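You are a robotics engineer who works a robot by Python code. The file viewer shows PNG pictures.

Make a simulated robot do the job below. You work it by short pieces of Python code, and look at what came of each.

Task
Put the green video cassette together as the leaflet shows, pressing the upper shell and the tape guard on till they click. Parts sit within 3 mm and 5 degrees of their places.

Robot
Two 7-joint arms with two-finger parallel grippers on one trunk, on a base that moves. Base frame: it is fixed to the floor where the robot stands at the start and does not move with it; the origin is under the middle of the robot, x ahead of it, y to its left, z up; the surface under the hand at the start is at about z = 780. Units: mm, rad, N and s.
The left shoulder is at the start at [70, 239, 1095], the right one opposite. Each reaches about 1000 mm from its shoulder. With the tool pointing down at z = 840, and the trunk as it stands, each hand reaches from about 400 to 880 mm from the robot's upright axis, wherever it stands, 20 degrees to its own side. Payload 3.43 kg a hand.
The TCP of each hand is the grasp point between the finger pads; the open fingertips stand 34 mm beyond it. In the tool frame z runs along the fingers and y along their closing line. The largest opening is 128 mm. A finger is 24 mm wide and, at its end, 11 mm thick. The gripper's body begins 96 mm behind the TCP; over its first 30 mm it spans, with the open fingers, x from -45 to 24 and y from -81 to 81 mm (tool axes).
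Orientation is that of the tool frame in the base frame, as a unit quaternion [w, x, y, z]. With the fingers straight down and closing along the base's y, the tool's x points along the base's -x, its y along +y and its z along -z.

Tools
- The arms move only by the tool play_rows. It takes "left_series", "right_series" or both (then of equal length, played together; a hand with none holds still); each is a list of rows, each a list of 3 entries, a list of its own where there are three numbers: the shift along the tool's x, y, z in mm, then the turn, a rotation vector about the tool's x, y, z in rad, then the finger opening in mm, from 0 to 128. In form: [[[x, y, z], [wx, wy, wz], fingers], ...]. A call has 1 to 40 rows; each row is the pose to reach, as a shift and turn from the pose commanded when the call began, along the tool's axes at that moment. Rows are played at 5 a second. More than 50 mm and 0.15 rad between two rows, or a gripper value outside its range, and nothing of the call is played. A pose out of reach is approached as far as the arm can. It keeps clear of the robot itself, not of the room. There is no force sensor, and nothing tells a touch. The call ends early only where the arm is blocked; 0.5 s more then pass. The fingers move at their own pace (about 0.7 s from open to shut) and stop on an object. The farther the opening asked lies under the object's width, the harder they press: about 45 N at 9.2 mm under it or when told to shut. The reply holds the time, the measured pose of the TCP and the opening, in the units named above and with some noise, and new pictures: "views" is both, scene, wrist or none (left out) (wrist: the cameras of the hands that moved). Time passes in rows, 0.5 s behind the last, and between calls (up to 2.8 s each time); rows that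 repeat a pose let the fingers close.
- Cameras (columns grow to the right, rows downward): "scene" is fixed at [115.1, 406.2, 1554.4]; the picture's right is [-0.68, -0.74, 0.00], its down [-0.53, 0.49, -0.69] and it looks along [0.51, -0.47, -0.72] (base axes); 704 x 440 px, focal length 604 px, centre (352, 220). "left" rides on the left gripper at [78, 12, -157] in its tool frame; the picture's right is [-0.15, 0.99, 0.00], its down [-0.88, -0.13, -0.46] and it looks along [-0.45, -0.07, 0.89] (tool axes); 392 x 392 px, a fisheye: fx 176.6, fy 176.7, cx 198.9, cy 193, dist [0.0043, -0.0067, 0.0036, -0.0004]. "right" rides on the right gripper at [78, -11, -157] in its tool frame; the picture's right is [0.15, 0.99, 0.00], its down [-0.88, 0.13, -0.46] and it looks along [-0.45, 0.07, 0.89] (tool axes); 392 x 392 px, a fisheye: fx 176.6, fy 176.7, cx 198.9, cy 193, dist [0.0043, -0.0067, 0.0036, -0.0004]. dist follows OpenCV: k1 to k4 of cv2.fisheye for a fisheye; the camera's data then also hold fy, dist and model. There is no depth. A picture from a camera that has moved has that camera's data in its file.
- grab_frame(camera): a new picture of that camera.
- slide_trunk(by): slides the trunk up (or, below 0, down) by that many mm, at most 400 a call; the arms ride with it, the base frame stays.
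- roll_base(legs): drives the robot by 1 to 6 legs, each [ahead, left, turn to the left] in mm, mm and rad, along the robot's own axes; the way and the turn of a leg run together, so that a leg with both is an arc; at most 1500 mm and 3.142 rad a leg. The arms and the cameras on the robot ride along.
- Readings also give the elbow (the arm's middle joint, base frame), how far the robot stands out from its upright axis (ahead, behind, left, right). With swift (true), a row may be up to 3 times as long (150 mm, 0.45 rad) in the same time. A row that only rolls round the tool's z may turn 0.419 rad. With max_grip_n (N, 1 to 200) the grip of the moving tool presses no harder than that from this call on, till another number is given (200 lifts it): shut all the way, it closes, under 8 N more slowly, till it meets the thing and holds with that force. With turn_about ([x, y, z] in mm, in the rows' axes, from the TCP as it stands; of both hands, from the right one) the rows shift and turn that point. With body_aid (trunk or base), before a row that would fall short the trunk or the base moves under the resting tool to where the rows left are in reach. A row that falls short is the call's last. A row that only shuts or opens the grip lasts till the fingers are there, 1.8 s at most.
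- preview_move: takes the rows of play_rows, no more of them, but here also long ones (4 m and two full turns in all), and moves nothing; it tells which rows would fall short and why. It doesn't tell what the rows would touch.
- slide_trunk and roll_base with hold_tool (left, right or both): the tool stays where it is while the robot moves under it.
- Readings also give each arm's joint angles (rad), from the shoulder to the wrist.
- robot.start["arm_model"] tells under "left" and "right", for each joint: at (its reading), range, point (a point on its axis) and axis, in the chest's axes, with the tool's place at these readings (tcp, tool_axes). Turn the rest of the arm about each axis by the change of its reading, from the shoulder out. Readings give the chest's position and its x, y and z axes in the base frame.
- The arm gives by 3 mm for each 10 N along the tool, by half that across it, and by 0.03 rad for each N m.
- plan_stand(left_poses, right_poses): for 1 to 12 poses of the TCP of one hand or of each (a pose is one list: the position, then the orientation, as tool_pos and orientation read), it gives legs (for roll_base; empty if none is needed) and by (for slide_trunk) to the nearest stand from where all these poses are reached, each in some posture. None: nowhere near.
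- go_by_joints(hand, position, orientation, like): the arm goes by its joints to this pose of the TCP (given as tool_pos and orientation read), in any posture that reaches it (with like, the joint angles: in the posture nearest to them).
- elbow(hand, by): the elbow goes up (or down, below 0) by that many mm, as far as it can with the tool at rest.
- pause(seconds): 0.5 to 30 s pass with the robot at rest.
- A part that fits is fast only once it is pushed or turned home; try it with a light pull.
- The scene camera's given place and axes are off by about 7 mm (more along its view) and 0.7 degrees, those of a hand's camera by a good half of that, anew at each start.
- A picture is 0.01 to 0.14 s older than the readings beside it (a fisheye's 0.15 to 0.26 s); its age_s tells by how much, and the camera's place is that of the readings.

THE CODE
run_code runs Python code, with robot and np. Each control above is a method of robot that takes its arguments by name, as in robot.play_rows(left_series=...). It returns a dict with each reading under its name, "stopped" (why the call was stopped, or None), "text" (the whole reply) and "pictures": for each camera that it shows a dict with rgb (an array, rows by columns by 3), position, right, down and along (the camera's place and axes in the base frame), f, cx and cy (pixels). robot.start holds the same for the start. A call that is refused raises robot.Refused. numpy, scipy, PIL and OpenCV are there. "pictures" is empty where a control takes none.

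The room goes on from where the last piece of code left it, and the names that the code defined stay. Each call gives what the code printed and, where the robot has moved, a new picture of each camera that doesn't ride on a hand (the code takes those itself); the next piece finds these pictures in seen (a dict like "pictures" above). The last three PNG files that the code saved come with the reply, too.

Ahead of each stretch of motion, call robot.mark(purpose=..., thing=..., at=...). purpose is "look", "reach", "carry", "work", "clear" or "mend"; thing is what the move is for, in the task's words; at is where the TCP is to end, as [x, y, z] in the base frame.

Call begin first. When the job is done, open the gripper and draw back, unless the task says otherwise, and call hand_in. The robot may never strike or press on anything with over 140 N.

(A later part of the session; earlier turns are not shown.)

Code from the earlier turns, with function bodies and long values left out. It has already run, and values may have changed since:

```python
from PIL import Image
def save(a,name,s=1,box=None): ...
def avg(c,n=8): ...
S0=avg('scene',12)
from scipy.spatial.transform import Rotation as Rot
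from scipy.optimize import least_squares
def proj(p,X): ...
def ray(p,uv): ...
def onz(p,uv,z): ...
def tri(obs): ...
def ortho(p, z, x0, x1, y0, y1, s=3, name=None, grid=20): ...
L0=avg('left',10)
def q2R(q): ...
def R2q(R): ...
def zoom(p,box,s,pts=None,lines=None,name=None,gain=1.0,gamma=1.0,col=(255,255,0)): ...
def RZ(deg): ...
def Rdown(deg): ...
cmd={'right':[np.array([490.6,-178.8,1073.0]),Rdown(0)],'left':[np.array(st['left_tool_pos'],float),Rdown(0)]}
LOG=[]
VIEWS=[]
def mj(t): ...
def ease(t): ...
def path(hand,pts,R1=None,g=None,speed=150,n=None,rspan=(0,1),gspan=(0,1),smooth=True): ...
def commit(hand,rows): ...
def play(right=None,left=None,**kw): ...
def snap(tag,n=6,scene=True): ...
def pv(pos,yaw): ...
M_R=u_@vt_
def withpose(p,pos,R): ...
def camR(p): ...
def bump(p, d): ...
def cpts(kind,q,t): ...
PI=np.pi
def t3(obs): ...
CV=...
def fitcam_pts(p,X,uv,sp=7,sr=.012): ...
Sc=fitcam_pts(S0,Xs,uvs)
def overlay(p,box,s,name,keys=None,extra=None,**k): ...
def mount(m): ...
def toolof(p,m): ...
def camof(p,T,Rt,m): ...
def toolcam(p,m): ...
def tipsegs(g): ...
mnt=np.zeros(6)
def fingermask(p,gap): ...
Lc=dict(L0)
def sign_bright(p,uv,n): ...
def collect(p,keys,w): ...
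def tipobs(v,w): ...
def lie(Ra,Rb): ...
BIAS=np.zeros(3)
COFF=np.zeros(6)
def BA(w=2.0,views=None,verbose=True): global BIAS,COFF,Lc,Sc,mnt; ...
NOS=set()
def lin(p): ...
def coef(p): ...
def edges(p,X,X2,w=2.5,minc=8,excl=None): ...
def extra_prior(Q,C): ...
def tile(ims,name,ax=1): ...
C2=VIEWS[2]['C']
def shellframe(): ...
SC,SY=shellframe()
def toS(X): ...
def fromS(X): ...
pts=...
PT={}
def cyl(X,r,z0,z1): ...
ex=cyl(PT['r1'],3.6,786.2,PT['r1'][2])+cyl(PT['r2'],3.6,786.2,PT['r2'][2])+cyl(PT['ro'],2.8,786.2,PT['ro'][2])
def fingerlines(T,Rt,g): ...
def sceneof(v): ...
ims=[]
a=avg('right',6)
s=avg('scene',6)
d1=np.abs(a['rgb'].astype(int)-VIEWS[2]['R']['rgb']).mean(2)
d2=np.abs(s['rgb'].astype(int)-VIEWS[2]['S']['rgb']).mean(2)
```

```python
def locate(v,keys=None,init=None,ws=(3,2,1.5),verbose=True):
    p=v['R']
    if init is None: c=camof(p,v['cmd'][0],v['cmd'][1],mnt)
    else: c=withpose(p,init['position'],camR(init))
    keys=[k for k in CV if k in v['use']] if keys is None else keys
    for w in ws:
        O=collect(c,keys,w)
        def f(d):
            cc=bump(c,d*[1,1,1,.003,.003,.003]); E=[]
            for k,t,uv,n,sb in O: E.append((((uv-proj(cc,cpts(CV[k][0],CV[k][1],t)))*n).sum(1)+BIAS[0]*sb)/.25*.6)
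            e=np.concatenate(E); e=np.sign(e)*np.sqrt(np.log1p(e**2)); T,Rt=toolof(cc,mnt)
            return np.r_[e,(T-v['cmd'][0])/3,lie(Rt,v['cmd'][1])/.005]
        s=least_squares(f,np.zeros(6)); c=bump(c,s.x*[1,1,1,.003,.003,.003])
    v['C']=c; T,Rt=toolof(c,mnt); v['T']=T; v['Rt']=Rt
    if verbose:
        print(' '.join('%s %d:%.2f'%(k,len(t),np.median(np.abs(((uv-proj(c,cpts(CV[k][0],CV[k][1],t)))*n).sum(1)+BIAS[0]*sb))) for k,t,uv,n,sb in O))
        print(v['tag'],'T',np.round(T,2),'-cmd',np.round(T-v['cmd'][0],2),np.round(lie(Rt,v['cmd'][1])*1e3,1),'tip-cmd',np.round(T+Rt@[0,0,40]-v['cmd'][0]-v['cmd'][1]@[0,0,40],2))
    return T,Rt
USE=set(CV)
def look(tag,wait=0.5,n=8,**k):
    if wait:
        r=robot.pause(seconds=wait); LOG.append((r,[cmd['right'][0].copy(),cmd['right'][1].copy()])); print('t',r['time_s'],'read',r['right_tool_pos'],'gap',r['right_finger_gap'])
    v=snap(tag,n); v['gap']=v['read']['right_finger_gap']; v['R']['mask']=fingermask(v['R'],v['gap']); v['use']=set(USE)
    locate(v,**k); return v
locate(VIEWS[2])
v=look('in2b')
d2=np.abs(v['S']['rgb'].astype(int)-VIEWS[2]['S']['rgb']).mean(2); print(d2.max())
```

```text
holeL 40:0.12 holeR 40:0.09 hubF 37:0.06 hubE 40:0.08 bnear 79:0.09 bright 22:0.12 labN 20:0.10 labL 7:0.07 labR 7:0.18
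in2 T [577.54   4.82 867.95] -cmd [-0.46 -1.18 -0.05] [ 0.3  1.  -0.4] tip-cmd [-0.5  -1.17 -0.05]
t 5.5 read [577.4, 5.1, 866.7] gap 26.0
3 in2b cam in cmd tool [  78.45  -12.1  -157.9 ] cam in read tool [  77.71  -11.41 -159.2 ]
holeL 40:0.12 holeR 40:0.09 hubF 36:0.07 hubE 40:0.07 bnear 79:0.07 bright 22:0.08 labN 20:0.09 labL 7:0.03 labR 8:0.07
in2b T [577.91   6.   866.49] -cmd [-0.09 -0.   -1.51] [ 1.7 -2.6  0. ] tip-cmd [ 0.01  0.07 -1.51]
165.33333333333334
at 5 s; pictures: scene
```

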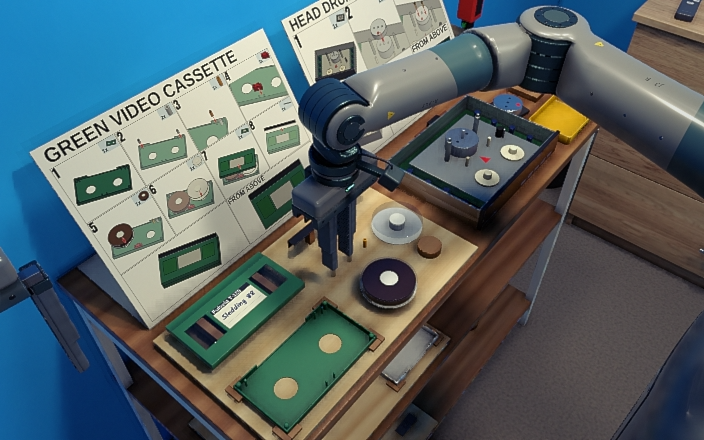

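```python
VIEWS[1]['loose']=True; VIEWS[2]['loose']=True
def scenetipsegs(g):
    return [(np.array([8,g/2+11,34.]),np.array([-8,g/2+11,34.])),(np.array([12,g/2+2,34.]),np.array([12,g/2+8,34.])),
            (np.array([8,-g/2,34.]),np.array([-8,-g/2,34.])),(np.array([12,-g/2-2,34.]),np.array([12,-g/2-8,34.]))]
def BA(w=1.5,views=None,verbose=True):
    global mnt,Sc,Lc,BIAS,COFF
    vs=[v for v in VIEWS if 'C' in v and v.get('ba',True)] if views is None else views
    cams=[v['C'] for v in vs]+[Sc,Lc]; keys=list(CV)
    obs=[collect(v['C'],[k for k in keys if k in v['use']],w) for v in vs]+[collect(Sc,[k for k in keys if k not in NOS],w),collect(Lc,[k for k in keys if k not in NOS],w)]
    tips=[tipobs(v,w) if v.get('gap',0)>20 and v.get('tips',True) else [] for v in vs]
    nc=len(cams); q0=np.concatenate([CV[k][1] for k in keys]); oq=6*nc; om=oq+len(q0)
    pre=[(toolof(v['R'],np.zeros(6)),q2R(v['read']['right_orientation'])) for v in vs]
    def unpack(x):
        C=[bump(c,x[6*i:6*i+6]) for i,c in enumerate(cams)]
        Q={k:q0[4*j:4*j+4]+x[oq+4*j:oq+4*j+4] for j,k in enumerate(keys)}
        return C,Q,mnt+x[om:om+6],BIAS+x[om+6:om+9],COFF+x[om+9:om+15]
    def f(x,rep=False):
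        C,Q,m,b,co=unpack(x); E=[];Pr=[]
        for i,(c,O) in enumerate(zip(C,obs)):
            bi=b[0] if i<nc-2 else b[1] if i==nc-2 else b[2]; s=''
            X=np.concatenate([cpts(CV[o[0]][0],Q[o[0]],o[1]) for o in O]); uv,n,sb=[np.concatenate([o[j] for o in O]) for j in(2,3,4)]
            e=((uv-proj(c,X))*n).sum(1)+bi*sb; E.append(e/.25*.6)
            if rep: print(i,len(e),'med %.2f'%np.median(np.abs(e)),end='; ')
        for i,v in enumerate(vs):
            c=toolcam(v['R'],m)
            for X,uv,n,sb in tips[i]:
                e=((uv-proj(c,X))*n).sum(1)+b[0]*sb; E.append(e/.25*.4)
            T,Rt=toolof(C[i],m); (Tp,Rp),Rr=pre[i]; rd=v['read']; lo=8 if v.get('loose') else 1
            a=[(T-Tp)/1./lo,lie(Rt,Rp)/.003/lo,(T-rd['right_tool_pos'])/1./lo,lie(Rt,Rr)/.003/lo]
            if v['tag']!='start' and not v.get('contact'): a+=[(T-v['cmd'][0]-co[:3])/.5/lo,(lie(Rt,v['cmd'][1])-co[3:])/.002/lo]
            Pr+=a
            for Xt,uv,sg in v.get('sp',[]):
                e=proj(C[-2],T+Rt@Xt)-uv; Pr.append(e/sg)
                if rep: print('\n    scene pt',np.round(e,2),end='')
            if rep: print('\n',v['tag'],'T',np.round(T,2),'-pic',np.round(T-Tp,1),np.round(lie(Rt,Rp)*1e3,1),'-read',np.round(T-rd['right_tool_pos'],1),np.round(lie(Rt,Rr)*1e3,1),'-cmd',np.round(T-v['cmd'][0],1),np.round(lie(Rt,v['cmd'][1])*1e3,1),end='')
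        Pr+=[m[:3]/3.5,m[3:]/.006,(C[-2]['position']-S0['position'])/7,lie(camR(C[-2]).T,camR(S0).T)/.01,(C[-1]['position']-L0['position'])/4,lie(camR(C[-1]).T,camR(L0).T)/.007,b/.3,co[:3]/2,co[3:]/.01]
        for j,k in enumerate(keys):
            d=x[oq+4*j:oq+4*j+4]
            Pr.append(d/20 if CV[k][0]=='c' else np.r_[(d[0]*np.cos(Q[k][3])+d[1]*np.sin(Q[k][3]))/.1,d[:3]/20,d[3]/.05])
        Pr.append(extra_prior(Q,C))
        e=np.concatenate(E); e=np.sign(e)*np.sqrt(np.log1p(e**2))
        return np.concatenate([e]+Pr)
    sc=np.ones(om+15)
    for i in range(nc): sc[6*i+3:6*i+6]=.003
    for j,k in enumerate(keys):
        if CV[k][0]=='l': sc[oq+4*j+3]=.01
    sc[om+3:om+6]=.003; sc[om+12:]=.003
    s=least_squares(lambda y:f(y*sc),np.zeros(len(sc)),max_nfev=15); x=s.x*sc
    if verbose: f(x,True)
    C,Q,mnt,BIAS,COFF=unpack(x)
    for v,c in zip(vs,C): v['C']=c; v['T'],v['Rt']=toolof(c,mnt)
    Sc,Lc=C[-2:]
    for k in keys: CV[k][1]=Q[k]
    if verbose:
        sd=np.sqrt(np.diag(np.linalg.inv(s.jac.T@s.jac)))*sc
        print('\nmnt',np.round(mnt,4),'sd',np.round(sd[om:om+6],4),'bias',np.round(BIAS,2),'coff',np.round(COFF,4))
        for j,k in enumerate(keys): print(k,np.round(Q[k],4).tolist(),np.round(sd[oq+4*j:oq+4*j+3],2))
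BA(verbose=False);BA()
ims=[]
for v in (VIEWS[0],VIEWS[3]):
    T,Rt=toolof(v['C'],mnt); L=fingerlines(T,Rt,v['gap']); u=proj(Sc,T+Rt@[0,0,34]).round(); h=45 if v['gap']>50 else 22
    ims.append(overlay(sceneof(v),(u[0]-h,u[1]-h*.8,u[0]+h,u[1]+h*.8),900/h/2,None,keys=[],extra=L,gamma=.7))
tile(ims,'b.png');
```

```text
0 282 med 0.10; 1 239 med 0.08; 2 293 med 0.08; 3 293 med 0.08; 4 293 med 0.08; 5 285 med 0.08; 
 start T [ 491.4  -178.63 1072.77] -pic [ 0.4 -0.3 -1. ] [-0.5  2.3 -1.5] -read [0.1 0.5 1.5] [ 1.  -2.8  1.6] -cmd [ 0.8  0.2 -0.2] [ 1.  -0.8  1.6]
 in1 T [538.77 -69.48 950.76] -pic [-0.4  0.9  0.6] [-0.4  3.  -0.3] -read [-0.1 -0.9  1.1] [0.8 1.2 1.2] -cmd [-1.2  0.5  0.8] [-1.4  5.1 -2.1]
 in2 T [577.2    4.01 869.17] -pic [-1.  -1.1 -0.2] [-1.   4.7 -2.3] -read [-0.2 -0.9  2.3] [0.2 0.7 1.1] -cmd [-0.8 -2.   1.2] [ 0.1  2.7 -0.5]
 in2b T [577.53   5.18 867.76] -pic [-0.7 -0.2 -1.4] [-0.8  2.  -1.8] -read [0.1 0.1 1.1] [ 1.5 -1.3  1.4] -cmd [-0.5 -0.8 -0.2] [ 1.5 -1.3 -0.1]
mnt [-4.0046e+00  4.7400e-02 -2.2831e+00 -7.3000e-03 -2.4000e-03  1.3000e-03] sd [0.5123 0.4448 0.595  0.0019 0.0025 0.0024] bias [-0.08  0.08 -0.08] coff [-4.590e-01 -7.731e-01 -1.941e-01  1.400e-03 -1.100e-03 -2.000e-04]
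holeL [478.1479, 190.7325, 789.9974, 16.0043] [0.84 1.09 1.31]
holeR [490.861, 98.974, 789.985, 16.0736] [0.71 0.83 1.31]
hubF [501.639, -30.4346, 822.837, 13.4632] [0.61 0.57 1.23]
hubE [590.7229, -140.1327, 808.7199, 13.4932] [0.78 0.62 1.3 ]
bnear [436.6724, 0.3024, 788.8159, -1.4324] [0.65 0.13 1.32]
bright [465.1408, -207.495, 788.8467, 0.1384] [0.14 0.75 1.32]
labN [595.5195, 196.5819, 813.3007, -1.4309] [0.99 0.17 1.28]
labL [590.9419, 197.9586, 813.3155, 0.1399] [0.18 1.06 1.28]
labR [601.8665, 124.0547, 813.2845, 0.1399] [0.16 0.87 1.28]
at 5 s; pictures: b.png
```

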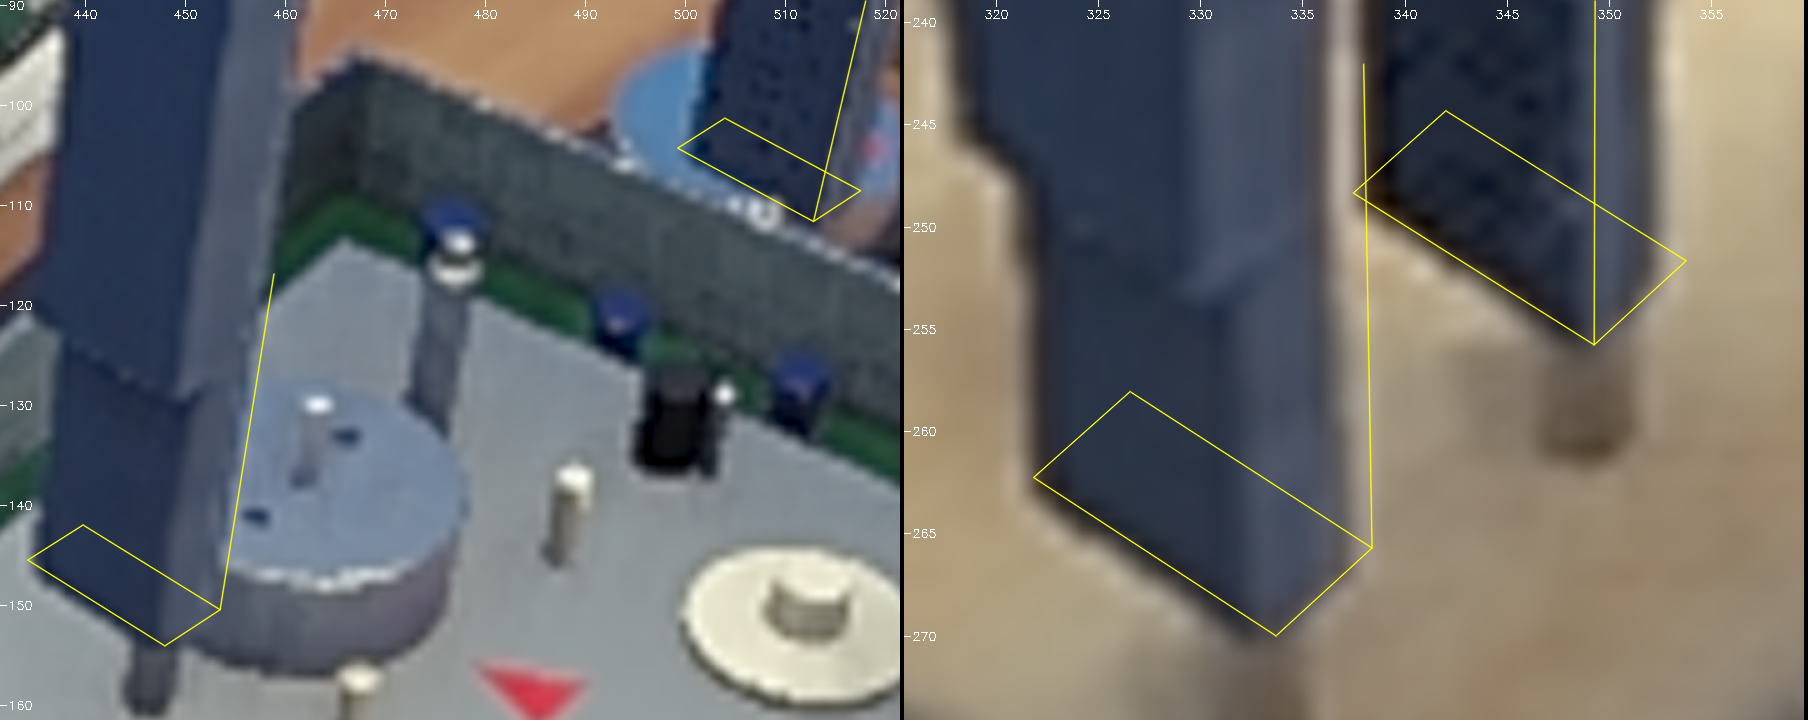

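```python
C2=VIEWS[2]['C']; SC,SY=shellframe(); print(SC,SY)
for k,(a,b) in pts.items():
    X,e=tri([(Sc,np.array(a)),(C2,np.array(b))]); PT[k]=X; print(k,np.round(X,1),np.round(toS(X),1))
ZB=CV['bnear'][1][2]
Rg=Rdown(8)
tgt=np.r_[PT['r1'][:2],ZB+17-5.5+34]-Rg@[4,0,0]-COFF[:3]; print(tgt)
robot.mark(purpose='reach',thing='first steel guide roller',at=tgt.tolist())
r=play(path('right',[tgt+[0,0,16],tgt],Rg,16,n=6,gspan=(0,.6)),views='wrist')
p=r['pictures']['right']; print('mount',(p['position']-r['right_tool_pos'])@q2R(r['right_orientation']),Rot.from_matrix((camR(p)@q2R(r['right_orientation'])).T@M_R).as_rotvec())
v=look('g1')
ex=cyl(PT['r1'],3.5,ZB,ZB+17)
print('roller in tool',(PT['r1']-v['T'])@v['Rt'])
tile([overlay(v['C'],(175,155,225,205),18,None,keys=[],extra=ex+fingerlines(v['T'],v['Rt'],v['gap'])),overlay(sceneof(v),(312,245,362,295),18,None,keys=[],extra=ex+fingerlines(v['T'],v['Rt'],v['gap']))],'a.png');
```

```text
[484.50445775 144.85323141] 7.888062671066681
r1 [584.6  11.  805.2] [  80.7 -146.3  805.2]
r2 [589.3 -28.6 806. ] [  80.  -186.2  806. ]
ro [594.6 -68.  807.1] [  79.9 -225.9  807.1]
pLt [517.2 228.  805.2] [ 43.8  77.9 805.2]
pLb [516.9 228.7 791.3] [ 43.6  78.6 791.3]
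pRt [538.7  72.9 805.6] [ 43.8 -78.7 805.6]
pRb [538.9  73.  791.2] [ 44.  -78.6 791.2]
pOt [538.5  86.9 805.9] [ 45.5 -64.8 805.9]
pOb [538.9  87.1 791. ] [ 46.  -64.6 791. ]
k1 [442.9 147.2 802.8] [-40.9   8.1 802.8]
k2 [445.3 131.2 803.6] [-40.7  -8.2 803.6]
cL [518.9 238.2 804.5] [ 46.9  87.8 804.5]
cR [542.5  63.7 805.5] [ 46.3 -88.4 805.5]
[588.97026739  12.32511577 834.51002549]
t 7.1 stopped None | R cmd [589.   12.3 834.5] read [588.7, 12.7, 834.3] [0.0, -0.07, 0.998, -0.001] gap 15.8 j [1.545, 0.253, -1.599, 1.646, -1.6, 1.538, -1.885]
mount [  79.01320805  -11.90545187 -159.7655256 ] [-0.00221225 -0.00131612  0.00030372]
t 7.6 read [588.6, 12.9, 834.2] gap 15.8
4 g1 cam in cmd tool [  79.27  -11.   -159.39] cam in read tool [  79.01  -11.91 -159.67]
holeL 40:0.12 holeR 40:0.08 hubF 38:0.07 hubE 40:0.07 bnear 76:0.13 bright 21:0.13 labN 20:0.08 labL 8:0.05 labR 8:0.10
g1 T [587.26  12.18 834.74] -cmd [-1.71 -0.15  0.23] [-0.2 -0.5  0.4] tip-cmd [-1.69 -0.15  0.23]
roller in tool [ 2.86004475 -0.78602344 29.58571726]
at 8 s; pictures: scene, a.png
```

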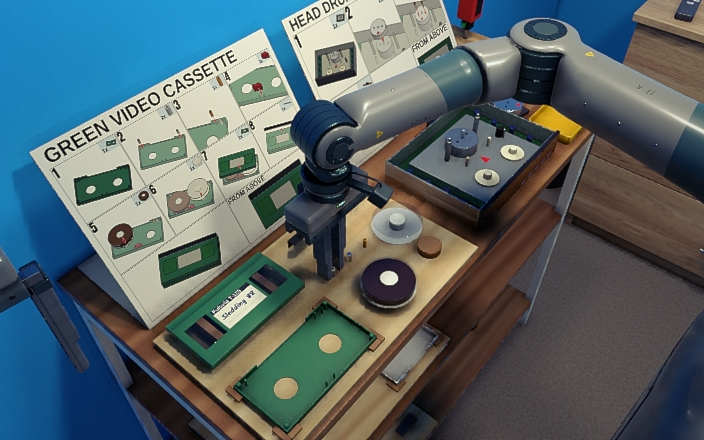

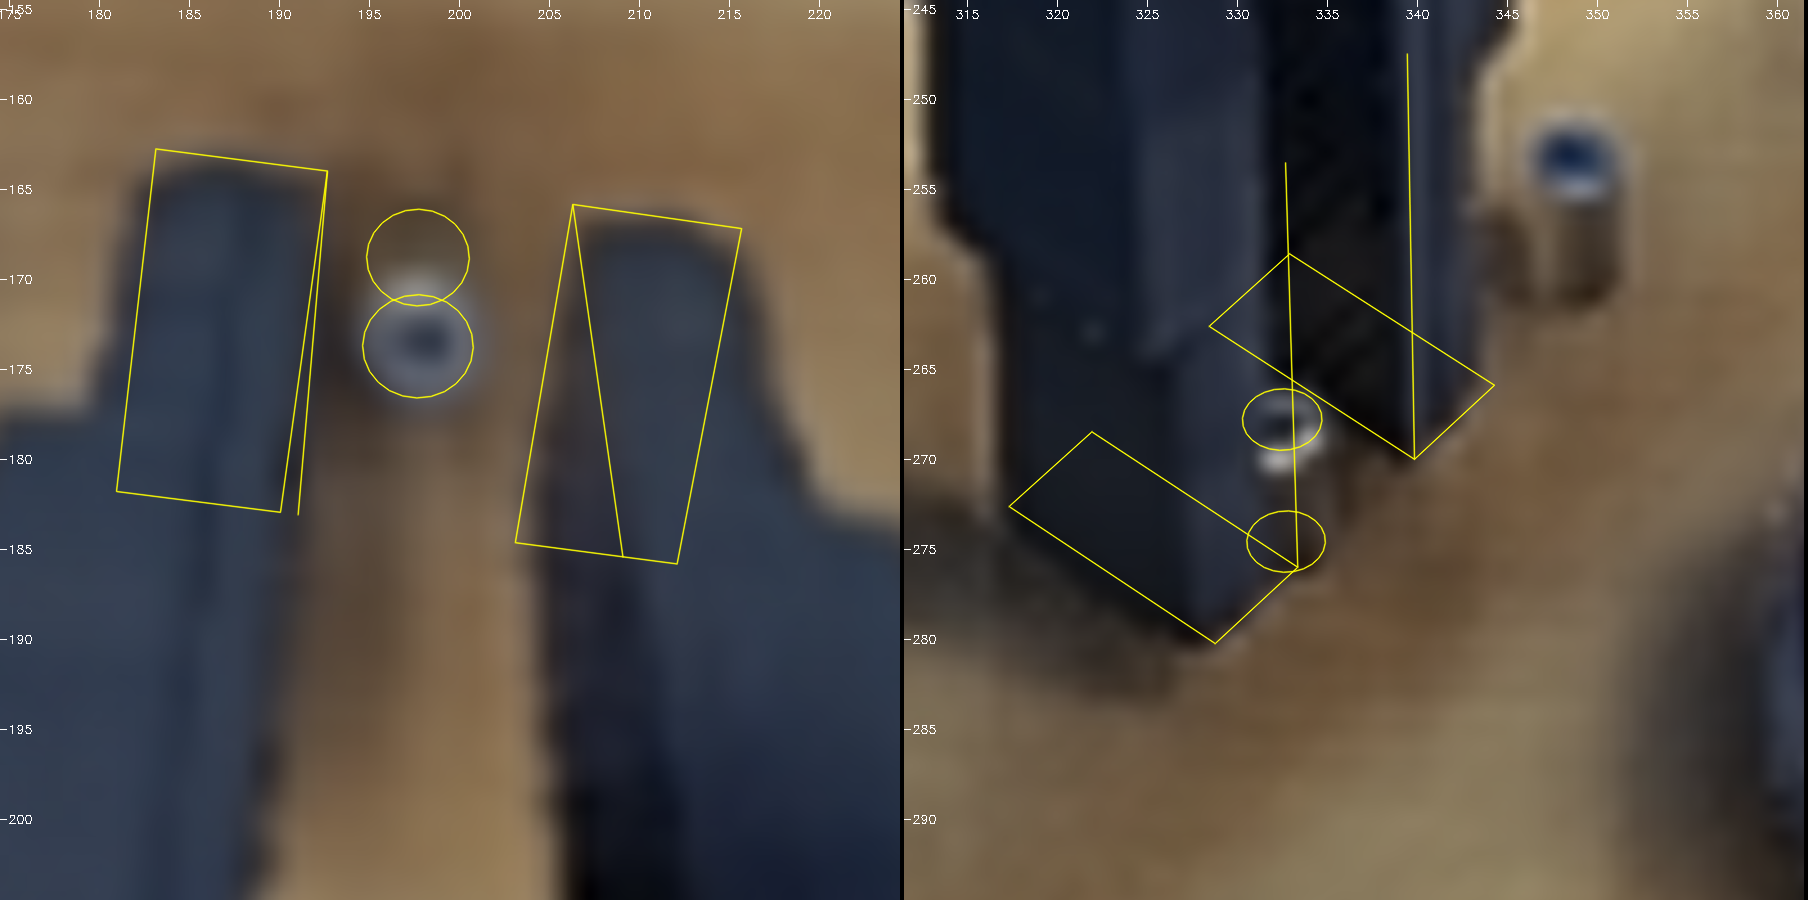

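```python
def hold(g,n=1): return [[[0,0,0],[0,0,0],g]]*n
r=play(hold(0),max_grip_n=12)
v=look('g1c')
tile([overlay(v['C'],(175,155,225,205),18,None,keys=[],extra=ex,gamma=.75),overlay(sceneof(v),(312,245,362,295),18,None,keys=[],extra=ex,gamma=.75)],'a.png');
print('roller in tool',(PT['r1']-v['T'])@v['Rt'])
```

```text
t 8.6 stopped None | R cmd [589.   12.3 834.5] read [588.9, 13.0, 834.2] [-0.001, -0.069, 0.998, -0.002] gap 7.4 j [1.546, 0.25, -1.6, 1.642, -1.599, 1.541, -1.887]
t 9.1 read [588.8, 13.0, 834.2] gap 7.4
5 g1c cam in cmd tool [  78.48  -10.4  -158.39] cam in read tool [  78.77  -11.67 -158.48]
holeL 40:0.12 holeR 40:0.08 hubF 38:0.13 hubE 40:0.07 bnear 76:0.13 bright 21:0.17 labN 20:0.08 labL 8:0.10 labR 8:0.08
g1c T [587.5   12.2  834.83] -cmd [-1.47 -0.12  0.32] [-4.5 -0.   0.3] tip-cmd [-1.47 -0.3   0.33]
roller in tool [ 3.06973967 -0.65449151 29.68854209]
at 9 s; pictures: scene, a.png
```

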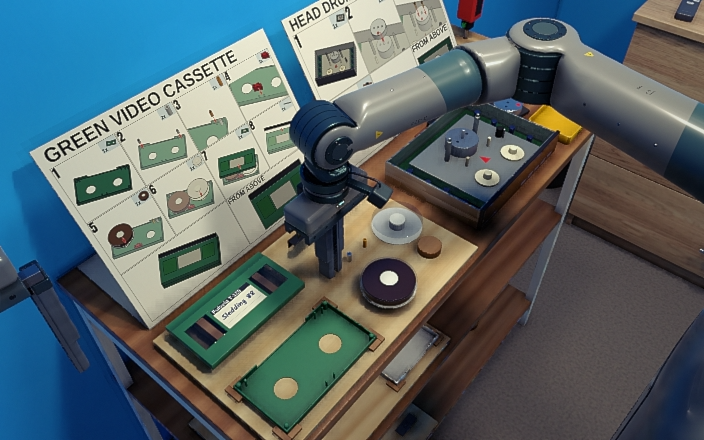

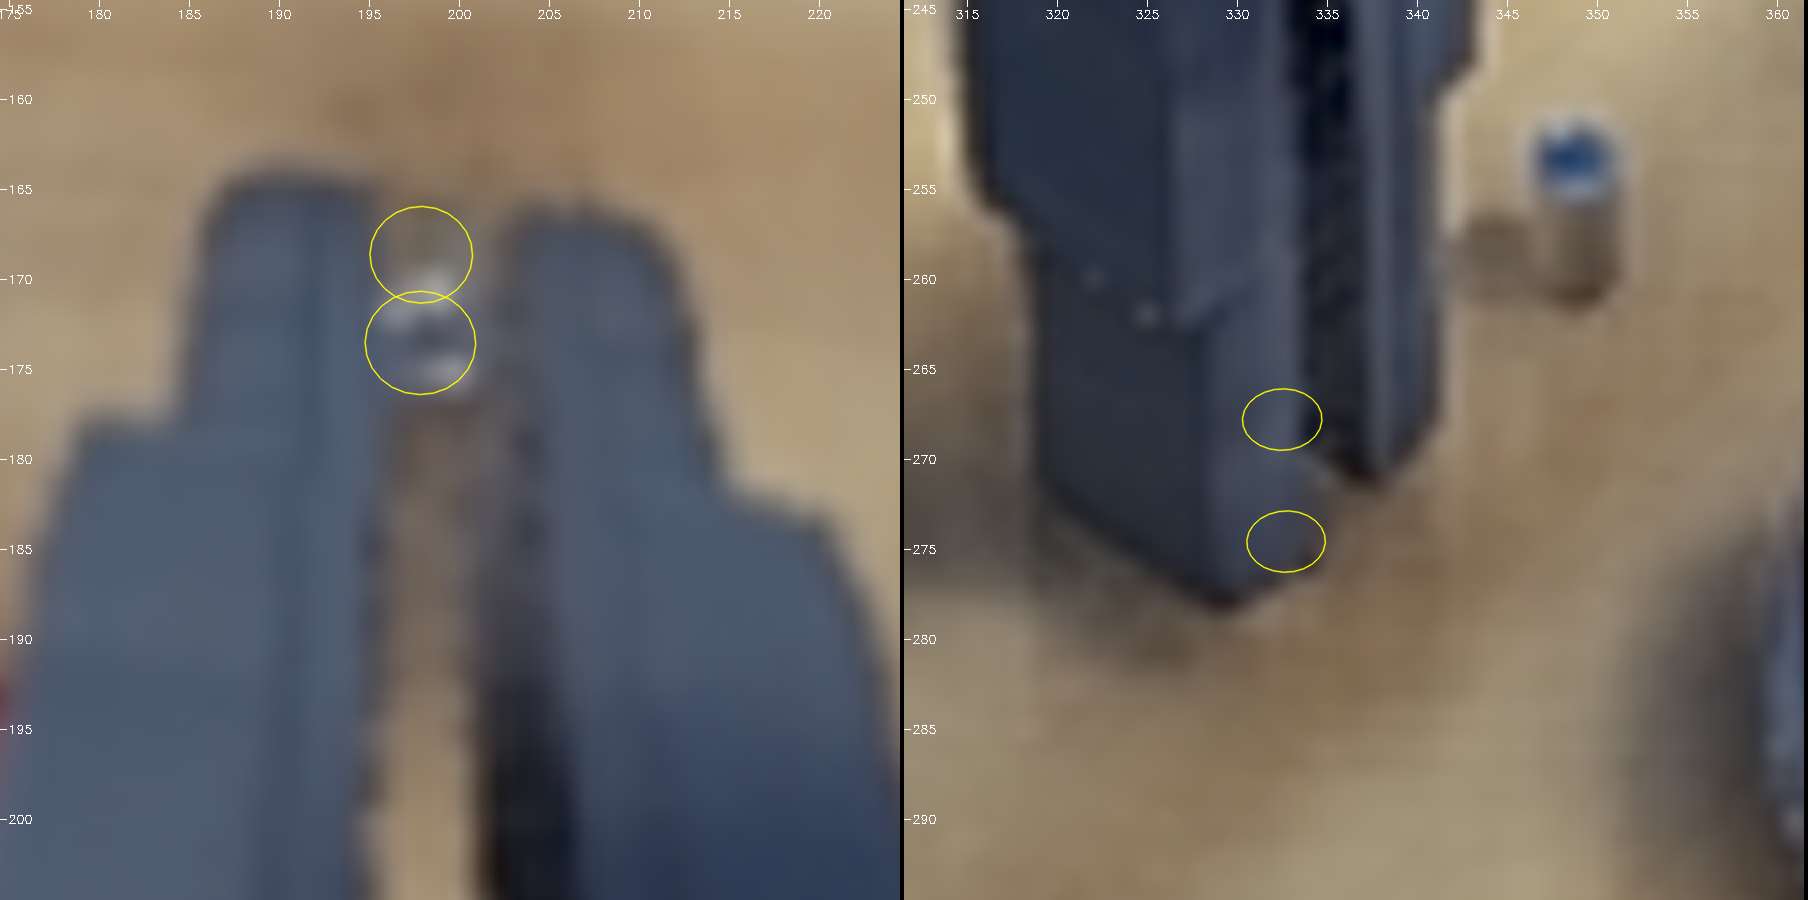

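```python
held=(np.r_[PT['r1'][:2],ZB]-v['T'])@v['Rt']; held[1]=-0.2; print(held)   # roller's foot in the tool frame
pinL=fromS([43.8,78.5,805.5])
tgt=pinL+[0,0,16]-Rg@held+[1,0.3,0]; print(tgt)
robot.mark(purpose='carry',thing='first steel guide roller onto the left pin',at=(tgt-[0,0,26]).tolist())
p0=cmd['right'][0]
r=play(path('right',[p0+[0,0,42],tgt+[0,-40,10],tgt],Rg,0,n=13))
v=look('h1')
def heldlines(v,held,r,h): 
    b=v['T']+v['Rt']@held; return cyl(b,r,b[2],b[2]+h)
ex=cyl(pinL,1.5,ZB+2.5,pinL[2])+heldlines(v,held,3.7,17)
save(v['R']['rgb'],'b.png',4)
u=proj(Sc,pinL).round()
tile([overlay(v['C'],(175,140,225,190),18,None,keys=[],extra=ex,gamma=.75),overlay(sceneof(v),(u[0]-25,u[1]-30,u[0]+25,u[1]+20),18,None,keys=[],extra=ex,gamma=.75)],'a.png');
```

```text
[ 3.06003422 -0.2        46.02370171]
[521.1192484  229.54543062 867.52370171]
t 12.1 stopped None | R cmd [521.1 229.5 867.5] read [519.6, 231.6, 866.2] [-0.001, -0.069, 0.998, -0.001] gap 7.4 j [1.588, -0.234, -1.567, 1.323, -1.557, 1.573, -1.723]
t 12.6 read [519.7, 231.6, 866.0] gap 7.4
6 h1 cam in cmd tool [  80.19   -9.98 -158.18] cam in read tool [  79.05  -12.34 -159.7 ]
holeL 40:0.15 holeR 40:0.08 hubF 40:0.09 hubE 25:0.13 bnear 55:0.08 bright 6:0.09 labN 18:0.12 labR 5:0.08
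h1 T [519.4  231.99 868.19] -cmd [-1.72  2.45  0.67] [ 1.1 -0.6  0.7] tip-cmd [-1.7   2.49  0.67]
at 13 s; pictures: scene, b.png, a.png
```

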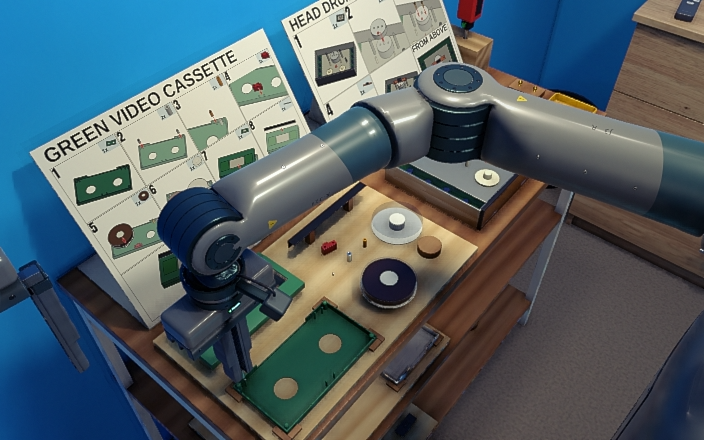

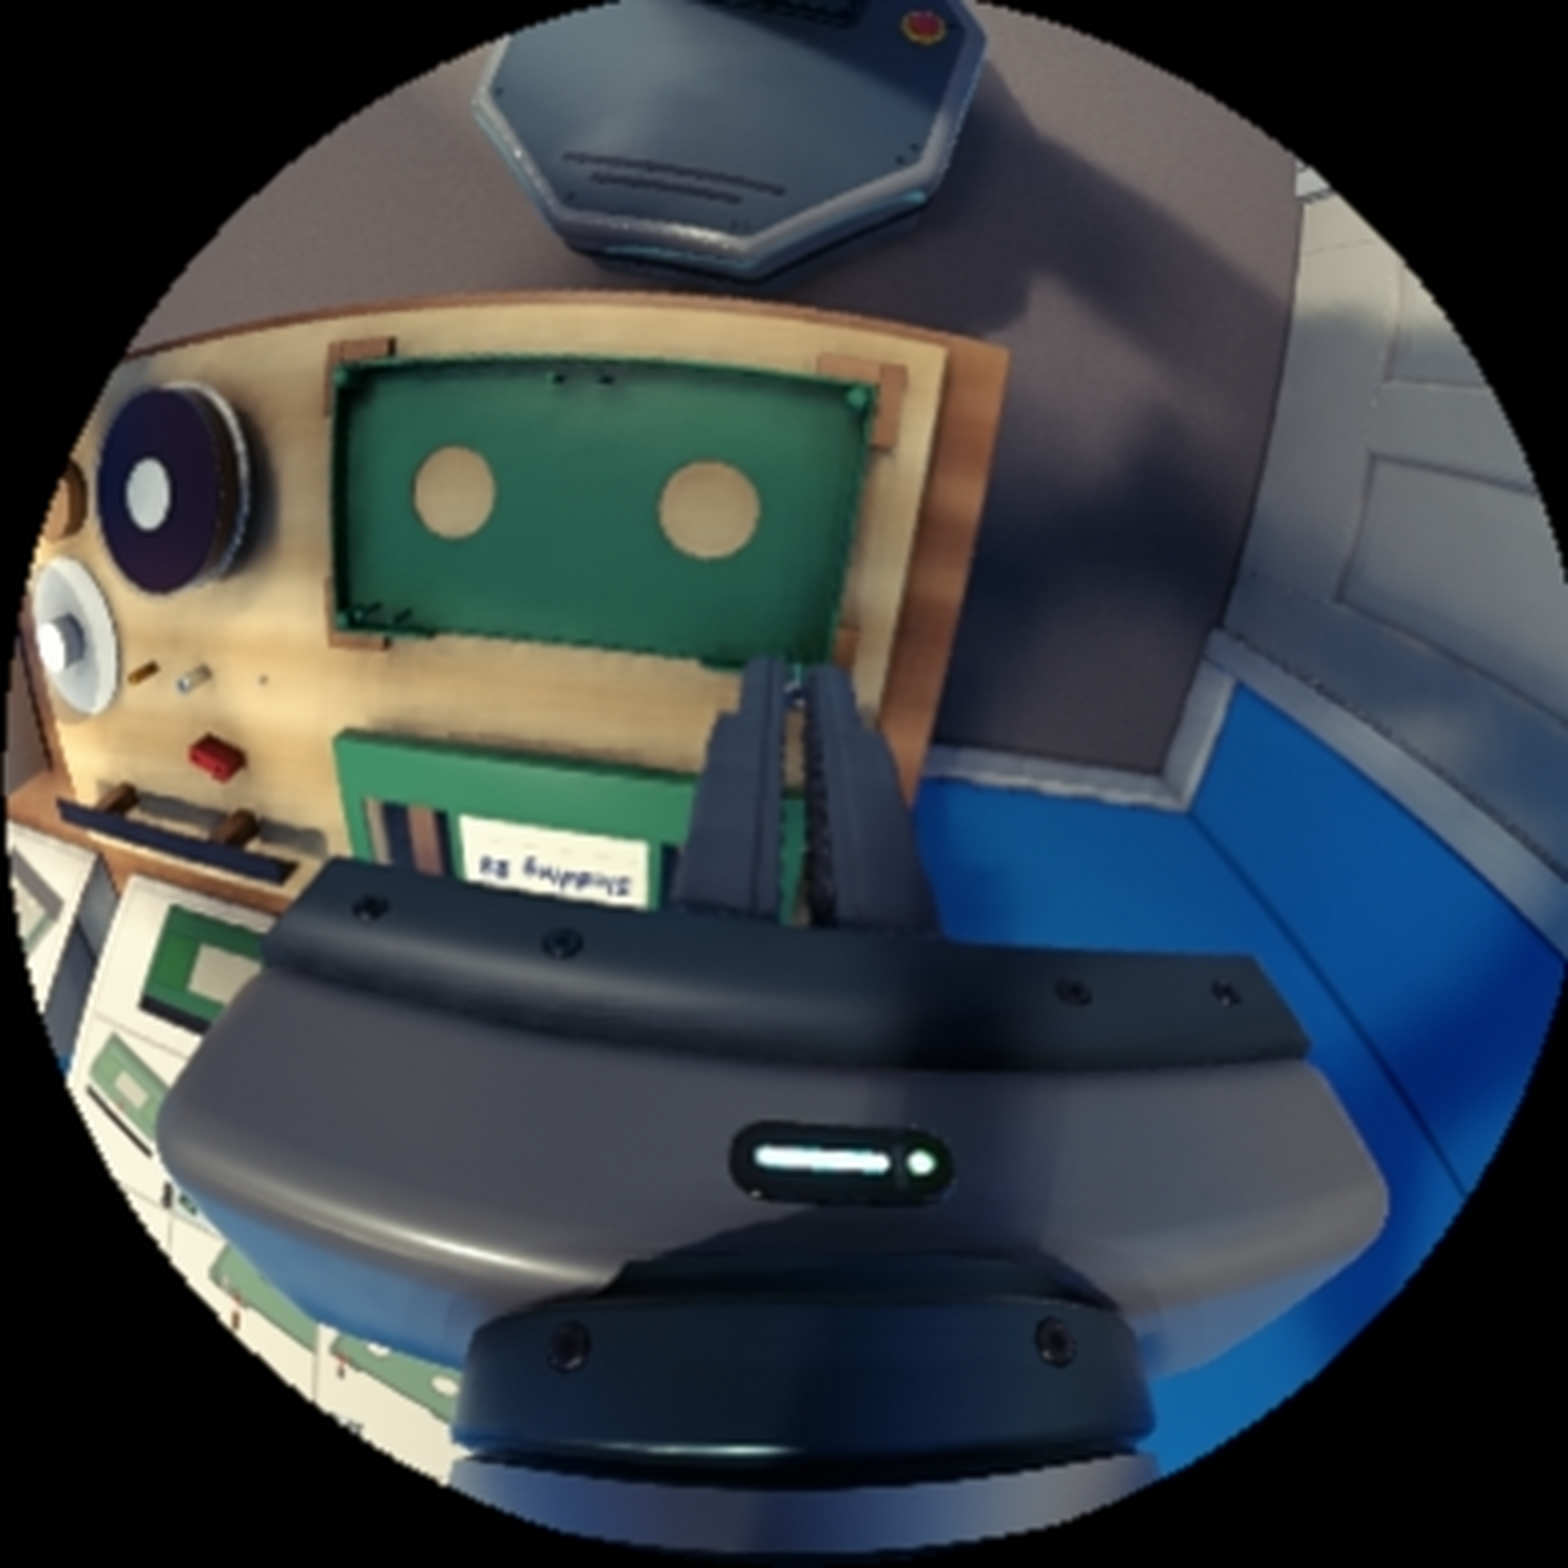

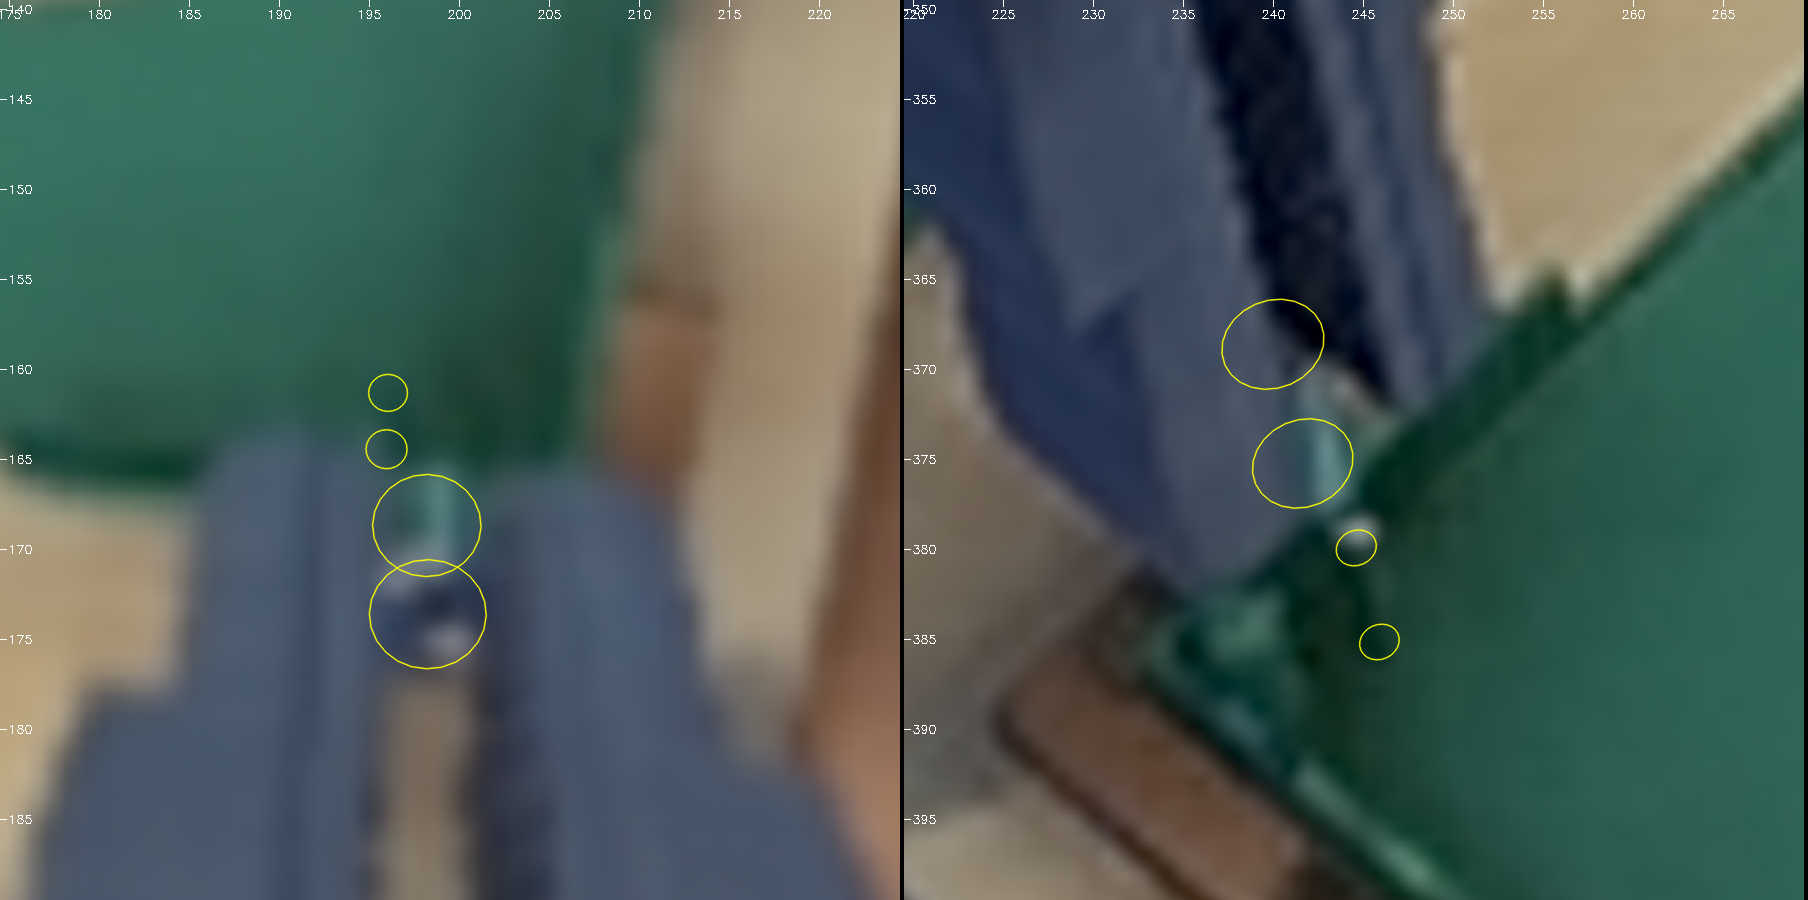

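```python
import inspect
X=fromS([51.5,0,ZB+2.3]); CV['sfar']=['l',np.r_[X,np.radians(SY)-PI/2],np.linspace(-42,42,24)]; USE.add('sfar')
for v_ in VIEWS: v_['use'].add('sfar')
VIEWS[5]['contact']=True
for v_ in VIEWS[4:]: v_['loosecmd']=True; v_['contact']=True
def extra_prior(Q,C):
    zb=Q['bnear'][2]
    return np.array([(Q['bright'][2]-zb)/.1,(Q['holeL'][2]-Q['holeR'][2])/.1,(Q['labL'][2]-Q['labN'][2])/.1,(Q['labR'][2]-Q['labN'][2])/.1,(Q['sfar'][2]-zb-2.3)/1,
      (Q['bright'][3]-Q['bnear'][3]-PI/2)/.0005,(Q['labL'][3]-Q['labN'][3]-PI/2)/.001,(Q['labR'][3]-Q['labN'][3]-PI/2)/.001])
BA(2,verbose=False);BA()
SC,SY=shellframe(); ZB=CV['bnear'][1][2]; print(SC,SY,ZB)
C2=VIEWS[2]['C']
for k,(a,b) in pts.items():
    X,e=tri([(Sc,np.array(a)),(C2,np.array(b))]); PT[k]=X; print(k,np.round(X,1),np.round(toS(X),1))
def pinlines(): 
    L=[]
    for x,y,h in((43.9,78.6,16.7),(43.9,-78.6,16.7),(45.8,-64.7,16.7),(-40.8,8.1,14.5),(-40.8,-8.1,14.5)): L+=cyl(fromS([x,y,0]),1.4,ZB+2.4,ZB+h)
    return L
def around(p,X,h,s,ex,**k):
    u=proj(p,X).round(); return overlay(p,(u[0]-h,u[1]-h,u[0]+h,u[1]+h),s,None,keys=[],extra=ex,**k)
rows=[]
for X in(fromS([44,79,797]),fromS([45,-72,797]),fromS([-41,0,797])):
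    rows.append(tile([around(p,X,13,14,pinlines(),gain=1.8) for p in(Sc,VIEWS[1]['C'],VIEWS[3]['C'],VIEWS[4]['C'],VIEWS[6]['C'])],None))
tile(rows,'a.png',0);
```

```text
0 306 med 0.10; 1 263 med 0.10; 2 317 med 0.10; 3 317 med 0.09; 4 315 med 0.10; 5 315 med 0.10; 6 253 med 0.10; 7 317 med 0.07; 8 311 med 0.10; 
 start T [ 491.79 -178.45 1072.71] -pic [ 0.8 -0.1 -1. ] [-0.5  1.8 -1.6] -read [0.5 0.7 1.4] [ 1.1 -3.4  1.5] -cmd [ 1.2  0.4 -0.3] [ 1.1 -1.4  1.5]
 in1 T [539.32 -69.34 950.79] -pic [0.2 1.1 0.7] [-0.6  3.6 -0.4] -read [ 0.4 -0.7  1.1] [0.6 1.7 1. ] -cmd [-0.7  0.7  0.8] [-1.5  5.6 -2.2]
 in2 T [577.64   4.07 869.28] -pic [-0.5 -1.1 -0.1] [-1.1  5.2 -2.3] -read [ 0.2 -0.8  2.4] [0.  1.3 1. ] -cmd [-0.4 -1.9  1.3] [-0.1  3.3 -0.6]
 in2b T [577.94   5.24 867.87] -pic [-0.3 -0.1 -1.3] [-1.   2.2 -1.9] -read [0.5 0.1 1.2] [ 1.3 -1.1  1.4] -cmd [-0.1 -0.8 -0.1] [ 1.3 -1.1 -0.2]
 g1 T [587.66  12.23 834.88] -pic [-0.2 -0.  -2.1] [-0.8  0.9  0.1] -read [-0.9 -0.7  0.7] [ 1.6  0.1 -0.1] -cmd [-1.3 -0.1  0.4] [-0.4 -0.   0.3]
 g1c T [587.93  12.27 834.94] -pic [-0.3 -0.  -0.8] [-0.4 -0.  -1.4] -read [-0.9 -0.7  0.7] [-0.7 -0.8 -0.1] -cmd [-1.  -0.1  0.4] [-4.8  1.   0.3]
 h1 T [519.72 231.61 868.16] -pic [ 0.5  0.9 -0.8] [-1.2  1.4  0.2] -read [0.  0.  2.2] [ 1.4 -1.1  2.3] -cmd [-1.4  2.1  0.6] [ 1.4 -1.1  0.7]
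mnt [-3.9913e+00  5.8600e-02 -2.2315e+00 -7.1000e-03 -2.4000e-03  7.0000e-04] sd [0.3824 0.3174 0.5642 0.0013 0.0017 0.0019] bias [-0.1   0.03 -0.1 ] coff [-7.000e-02 -7.089e-01 -8.860e-02  1.200e-03 -9.000e-04 -2.000e-04]
holeL [478.4645, 190.3731, 790.3686, 16.0684] [0.49 0.55 0.85]
holeR [491.2328, 98.7929, 790.3553, 16.1189] [0.42 0.42 0.84]
hubF [502.0815, -30.4136, 823.0821, 13.5091] [0.41 0.37 0.82]
hubE [591.1811, -140.0509, 808.8624, 13.5218] [0.58 0.5  0.88]
bnear [437.0902, 0.3607, 789.2354, -1.4321] [0.42 0.11 0.86]
bright [465.126, -207.3887, 789.2604, 0.1386] [0.13 0.62 0.87]
labN [595.5627, 196.588, 813.6796, -1.4306] [0.59 0.13 0.83]
labL [590.9797, 197.6905, 813.6895, 0.1402] [0.13 0.55 0.83]
labR [601.9052, 123.7808, 813.671, 0.1402] [0.12 0.44 0.83]
sfar [537.0874, 152.1402, 792.9488, -1.4323] [0.5  0.12 0.97]
[484.84865623 144.58298853] 7.937119857140049 789.2354305779087
r1 [584.8  11.  805.5] [  80.6 -146.1  805.5]
r2 [589.6 -28.5 806.4] [  79.9 -185.9  806.4]
ro [594.9 -67.9 807.4] [  79.7 -225.6  807.4]
pLt [517.5 227.6 805.6] [ 43.8  77.7 805.6]
pLb [517.2 228.3 791.7] [ 43.6  78.4 791.7]
pRt [539.   72.8 805.9] [ 43.7 -78.6 805.9]
pRb [539.2  72.9 791.5] [ 43.9 -78.5 791.5]
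pOt [538.8  86.8 806.3] [ 45.4 -64.7 806.3]
pOb [539.2  87.  791.3] [ 45.9 -64.5 791.3]
k1 [443.3 147.  803.2] [-40.8   8.1 803.2]
k2 [445.7 131.  803.9] [-40.6  -8.1 803.9]
cL [519.1 237.8 804.8] [ 46.8  87.6 804.8]
cR [542.8  63.6 805.9] [ 46.2 -88.2 805.9]
at 13 s; pictures: a.png
```

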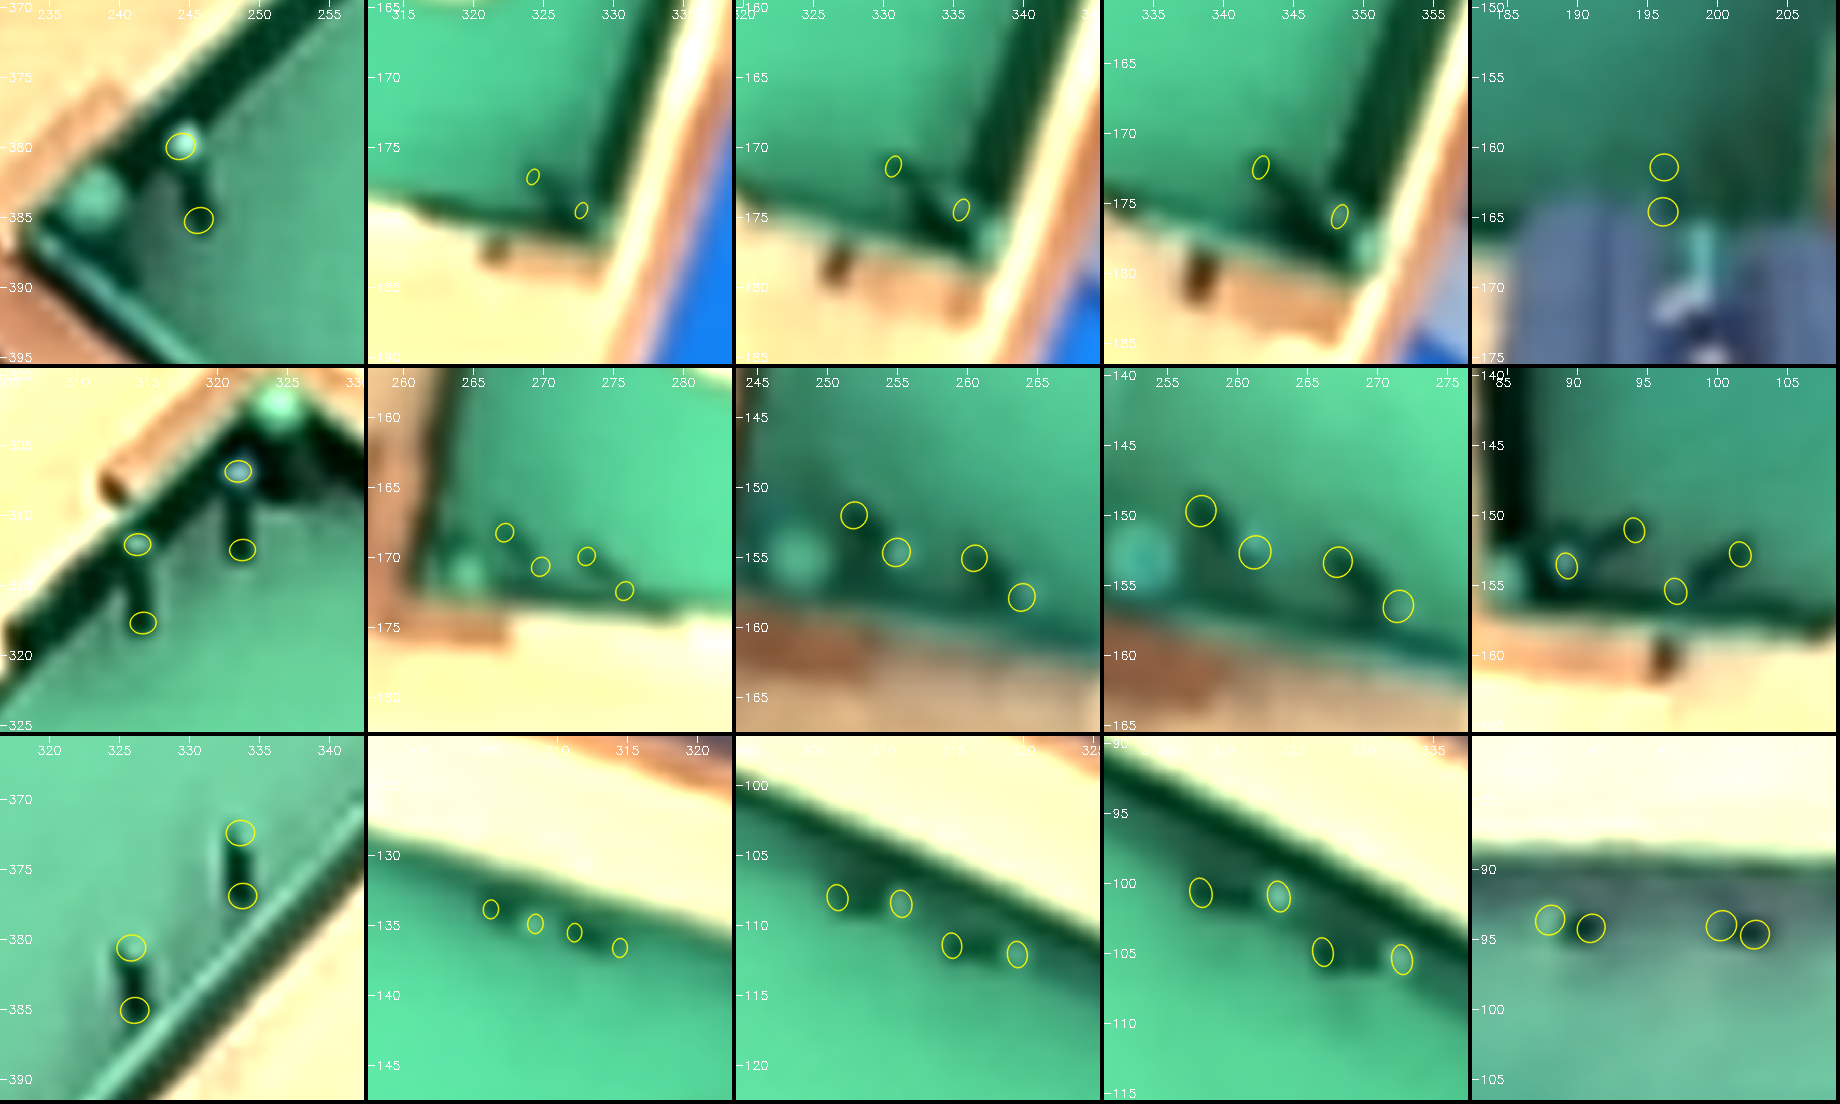

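```python
v4,v5,v6=VIEWS[4],VIEWS[5],VIEWS[6]
print('g1 top',toS(onz(v4['C'],(198.0,173.4),ZB+17)),'in2 top',toS(onz(C2,(201.4,172.7),ZB+17)),'scene top',toS(onz(Sc,(332.4,268.0),ZB+17)))
X=fromS([80.1,-146.0,ZB]); ex=cyl(X,1.3,ZB,ZB+4)
ex2=cyl(X,3.75,ZB,ZB+17)
tile([around(sceneof(v6),X,8,28,ex),around(v6['C'],X,8,28,ex),around(Sc,X+[0,0,8],8,28,ex2),around(v4['C'],X+[0,0,8],8,28,ex2,gain=1.8)],'a.png');
```

```text
g1 top [  80.08744221 -145.84768761  806.23543058] in2 top [  80.08260737 -146.22840836  806.23543058] scene top [  80.38910783 -145.66203548  806.23543058]
at 13 s; pictures: a.png
```

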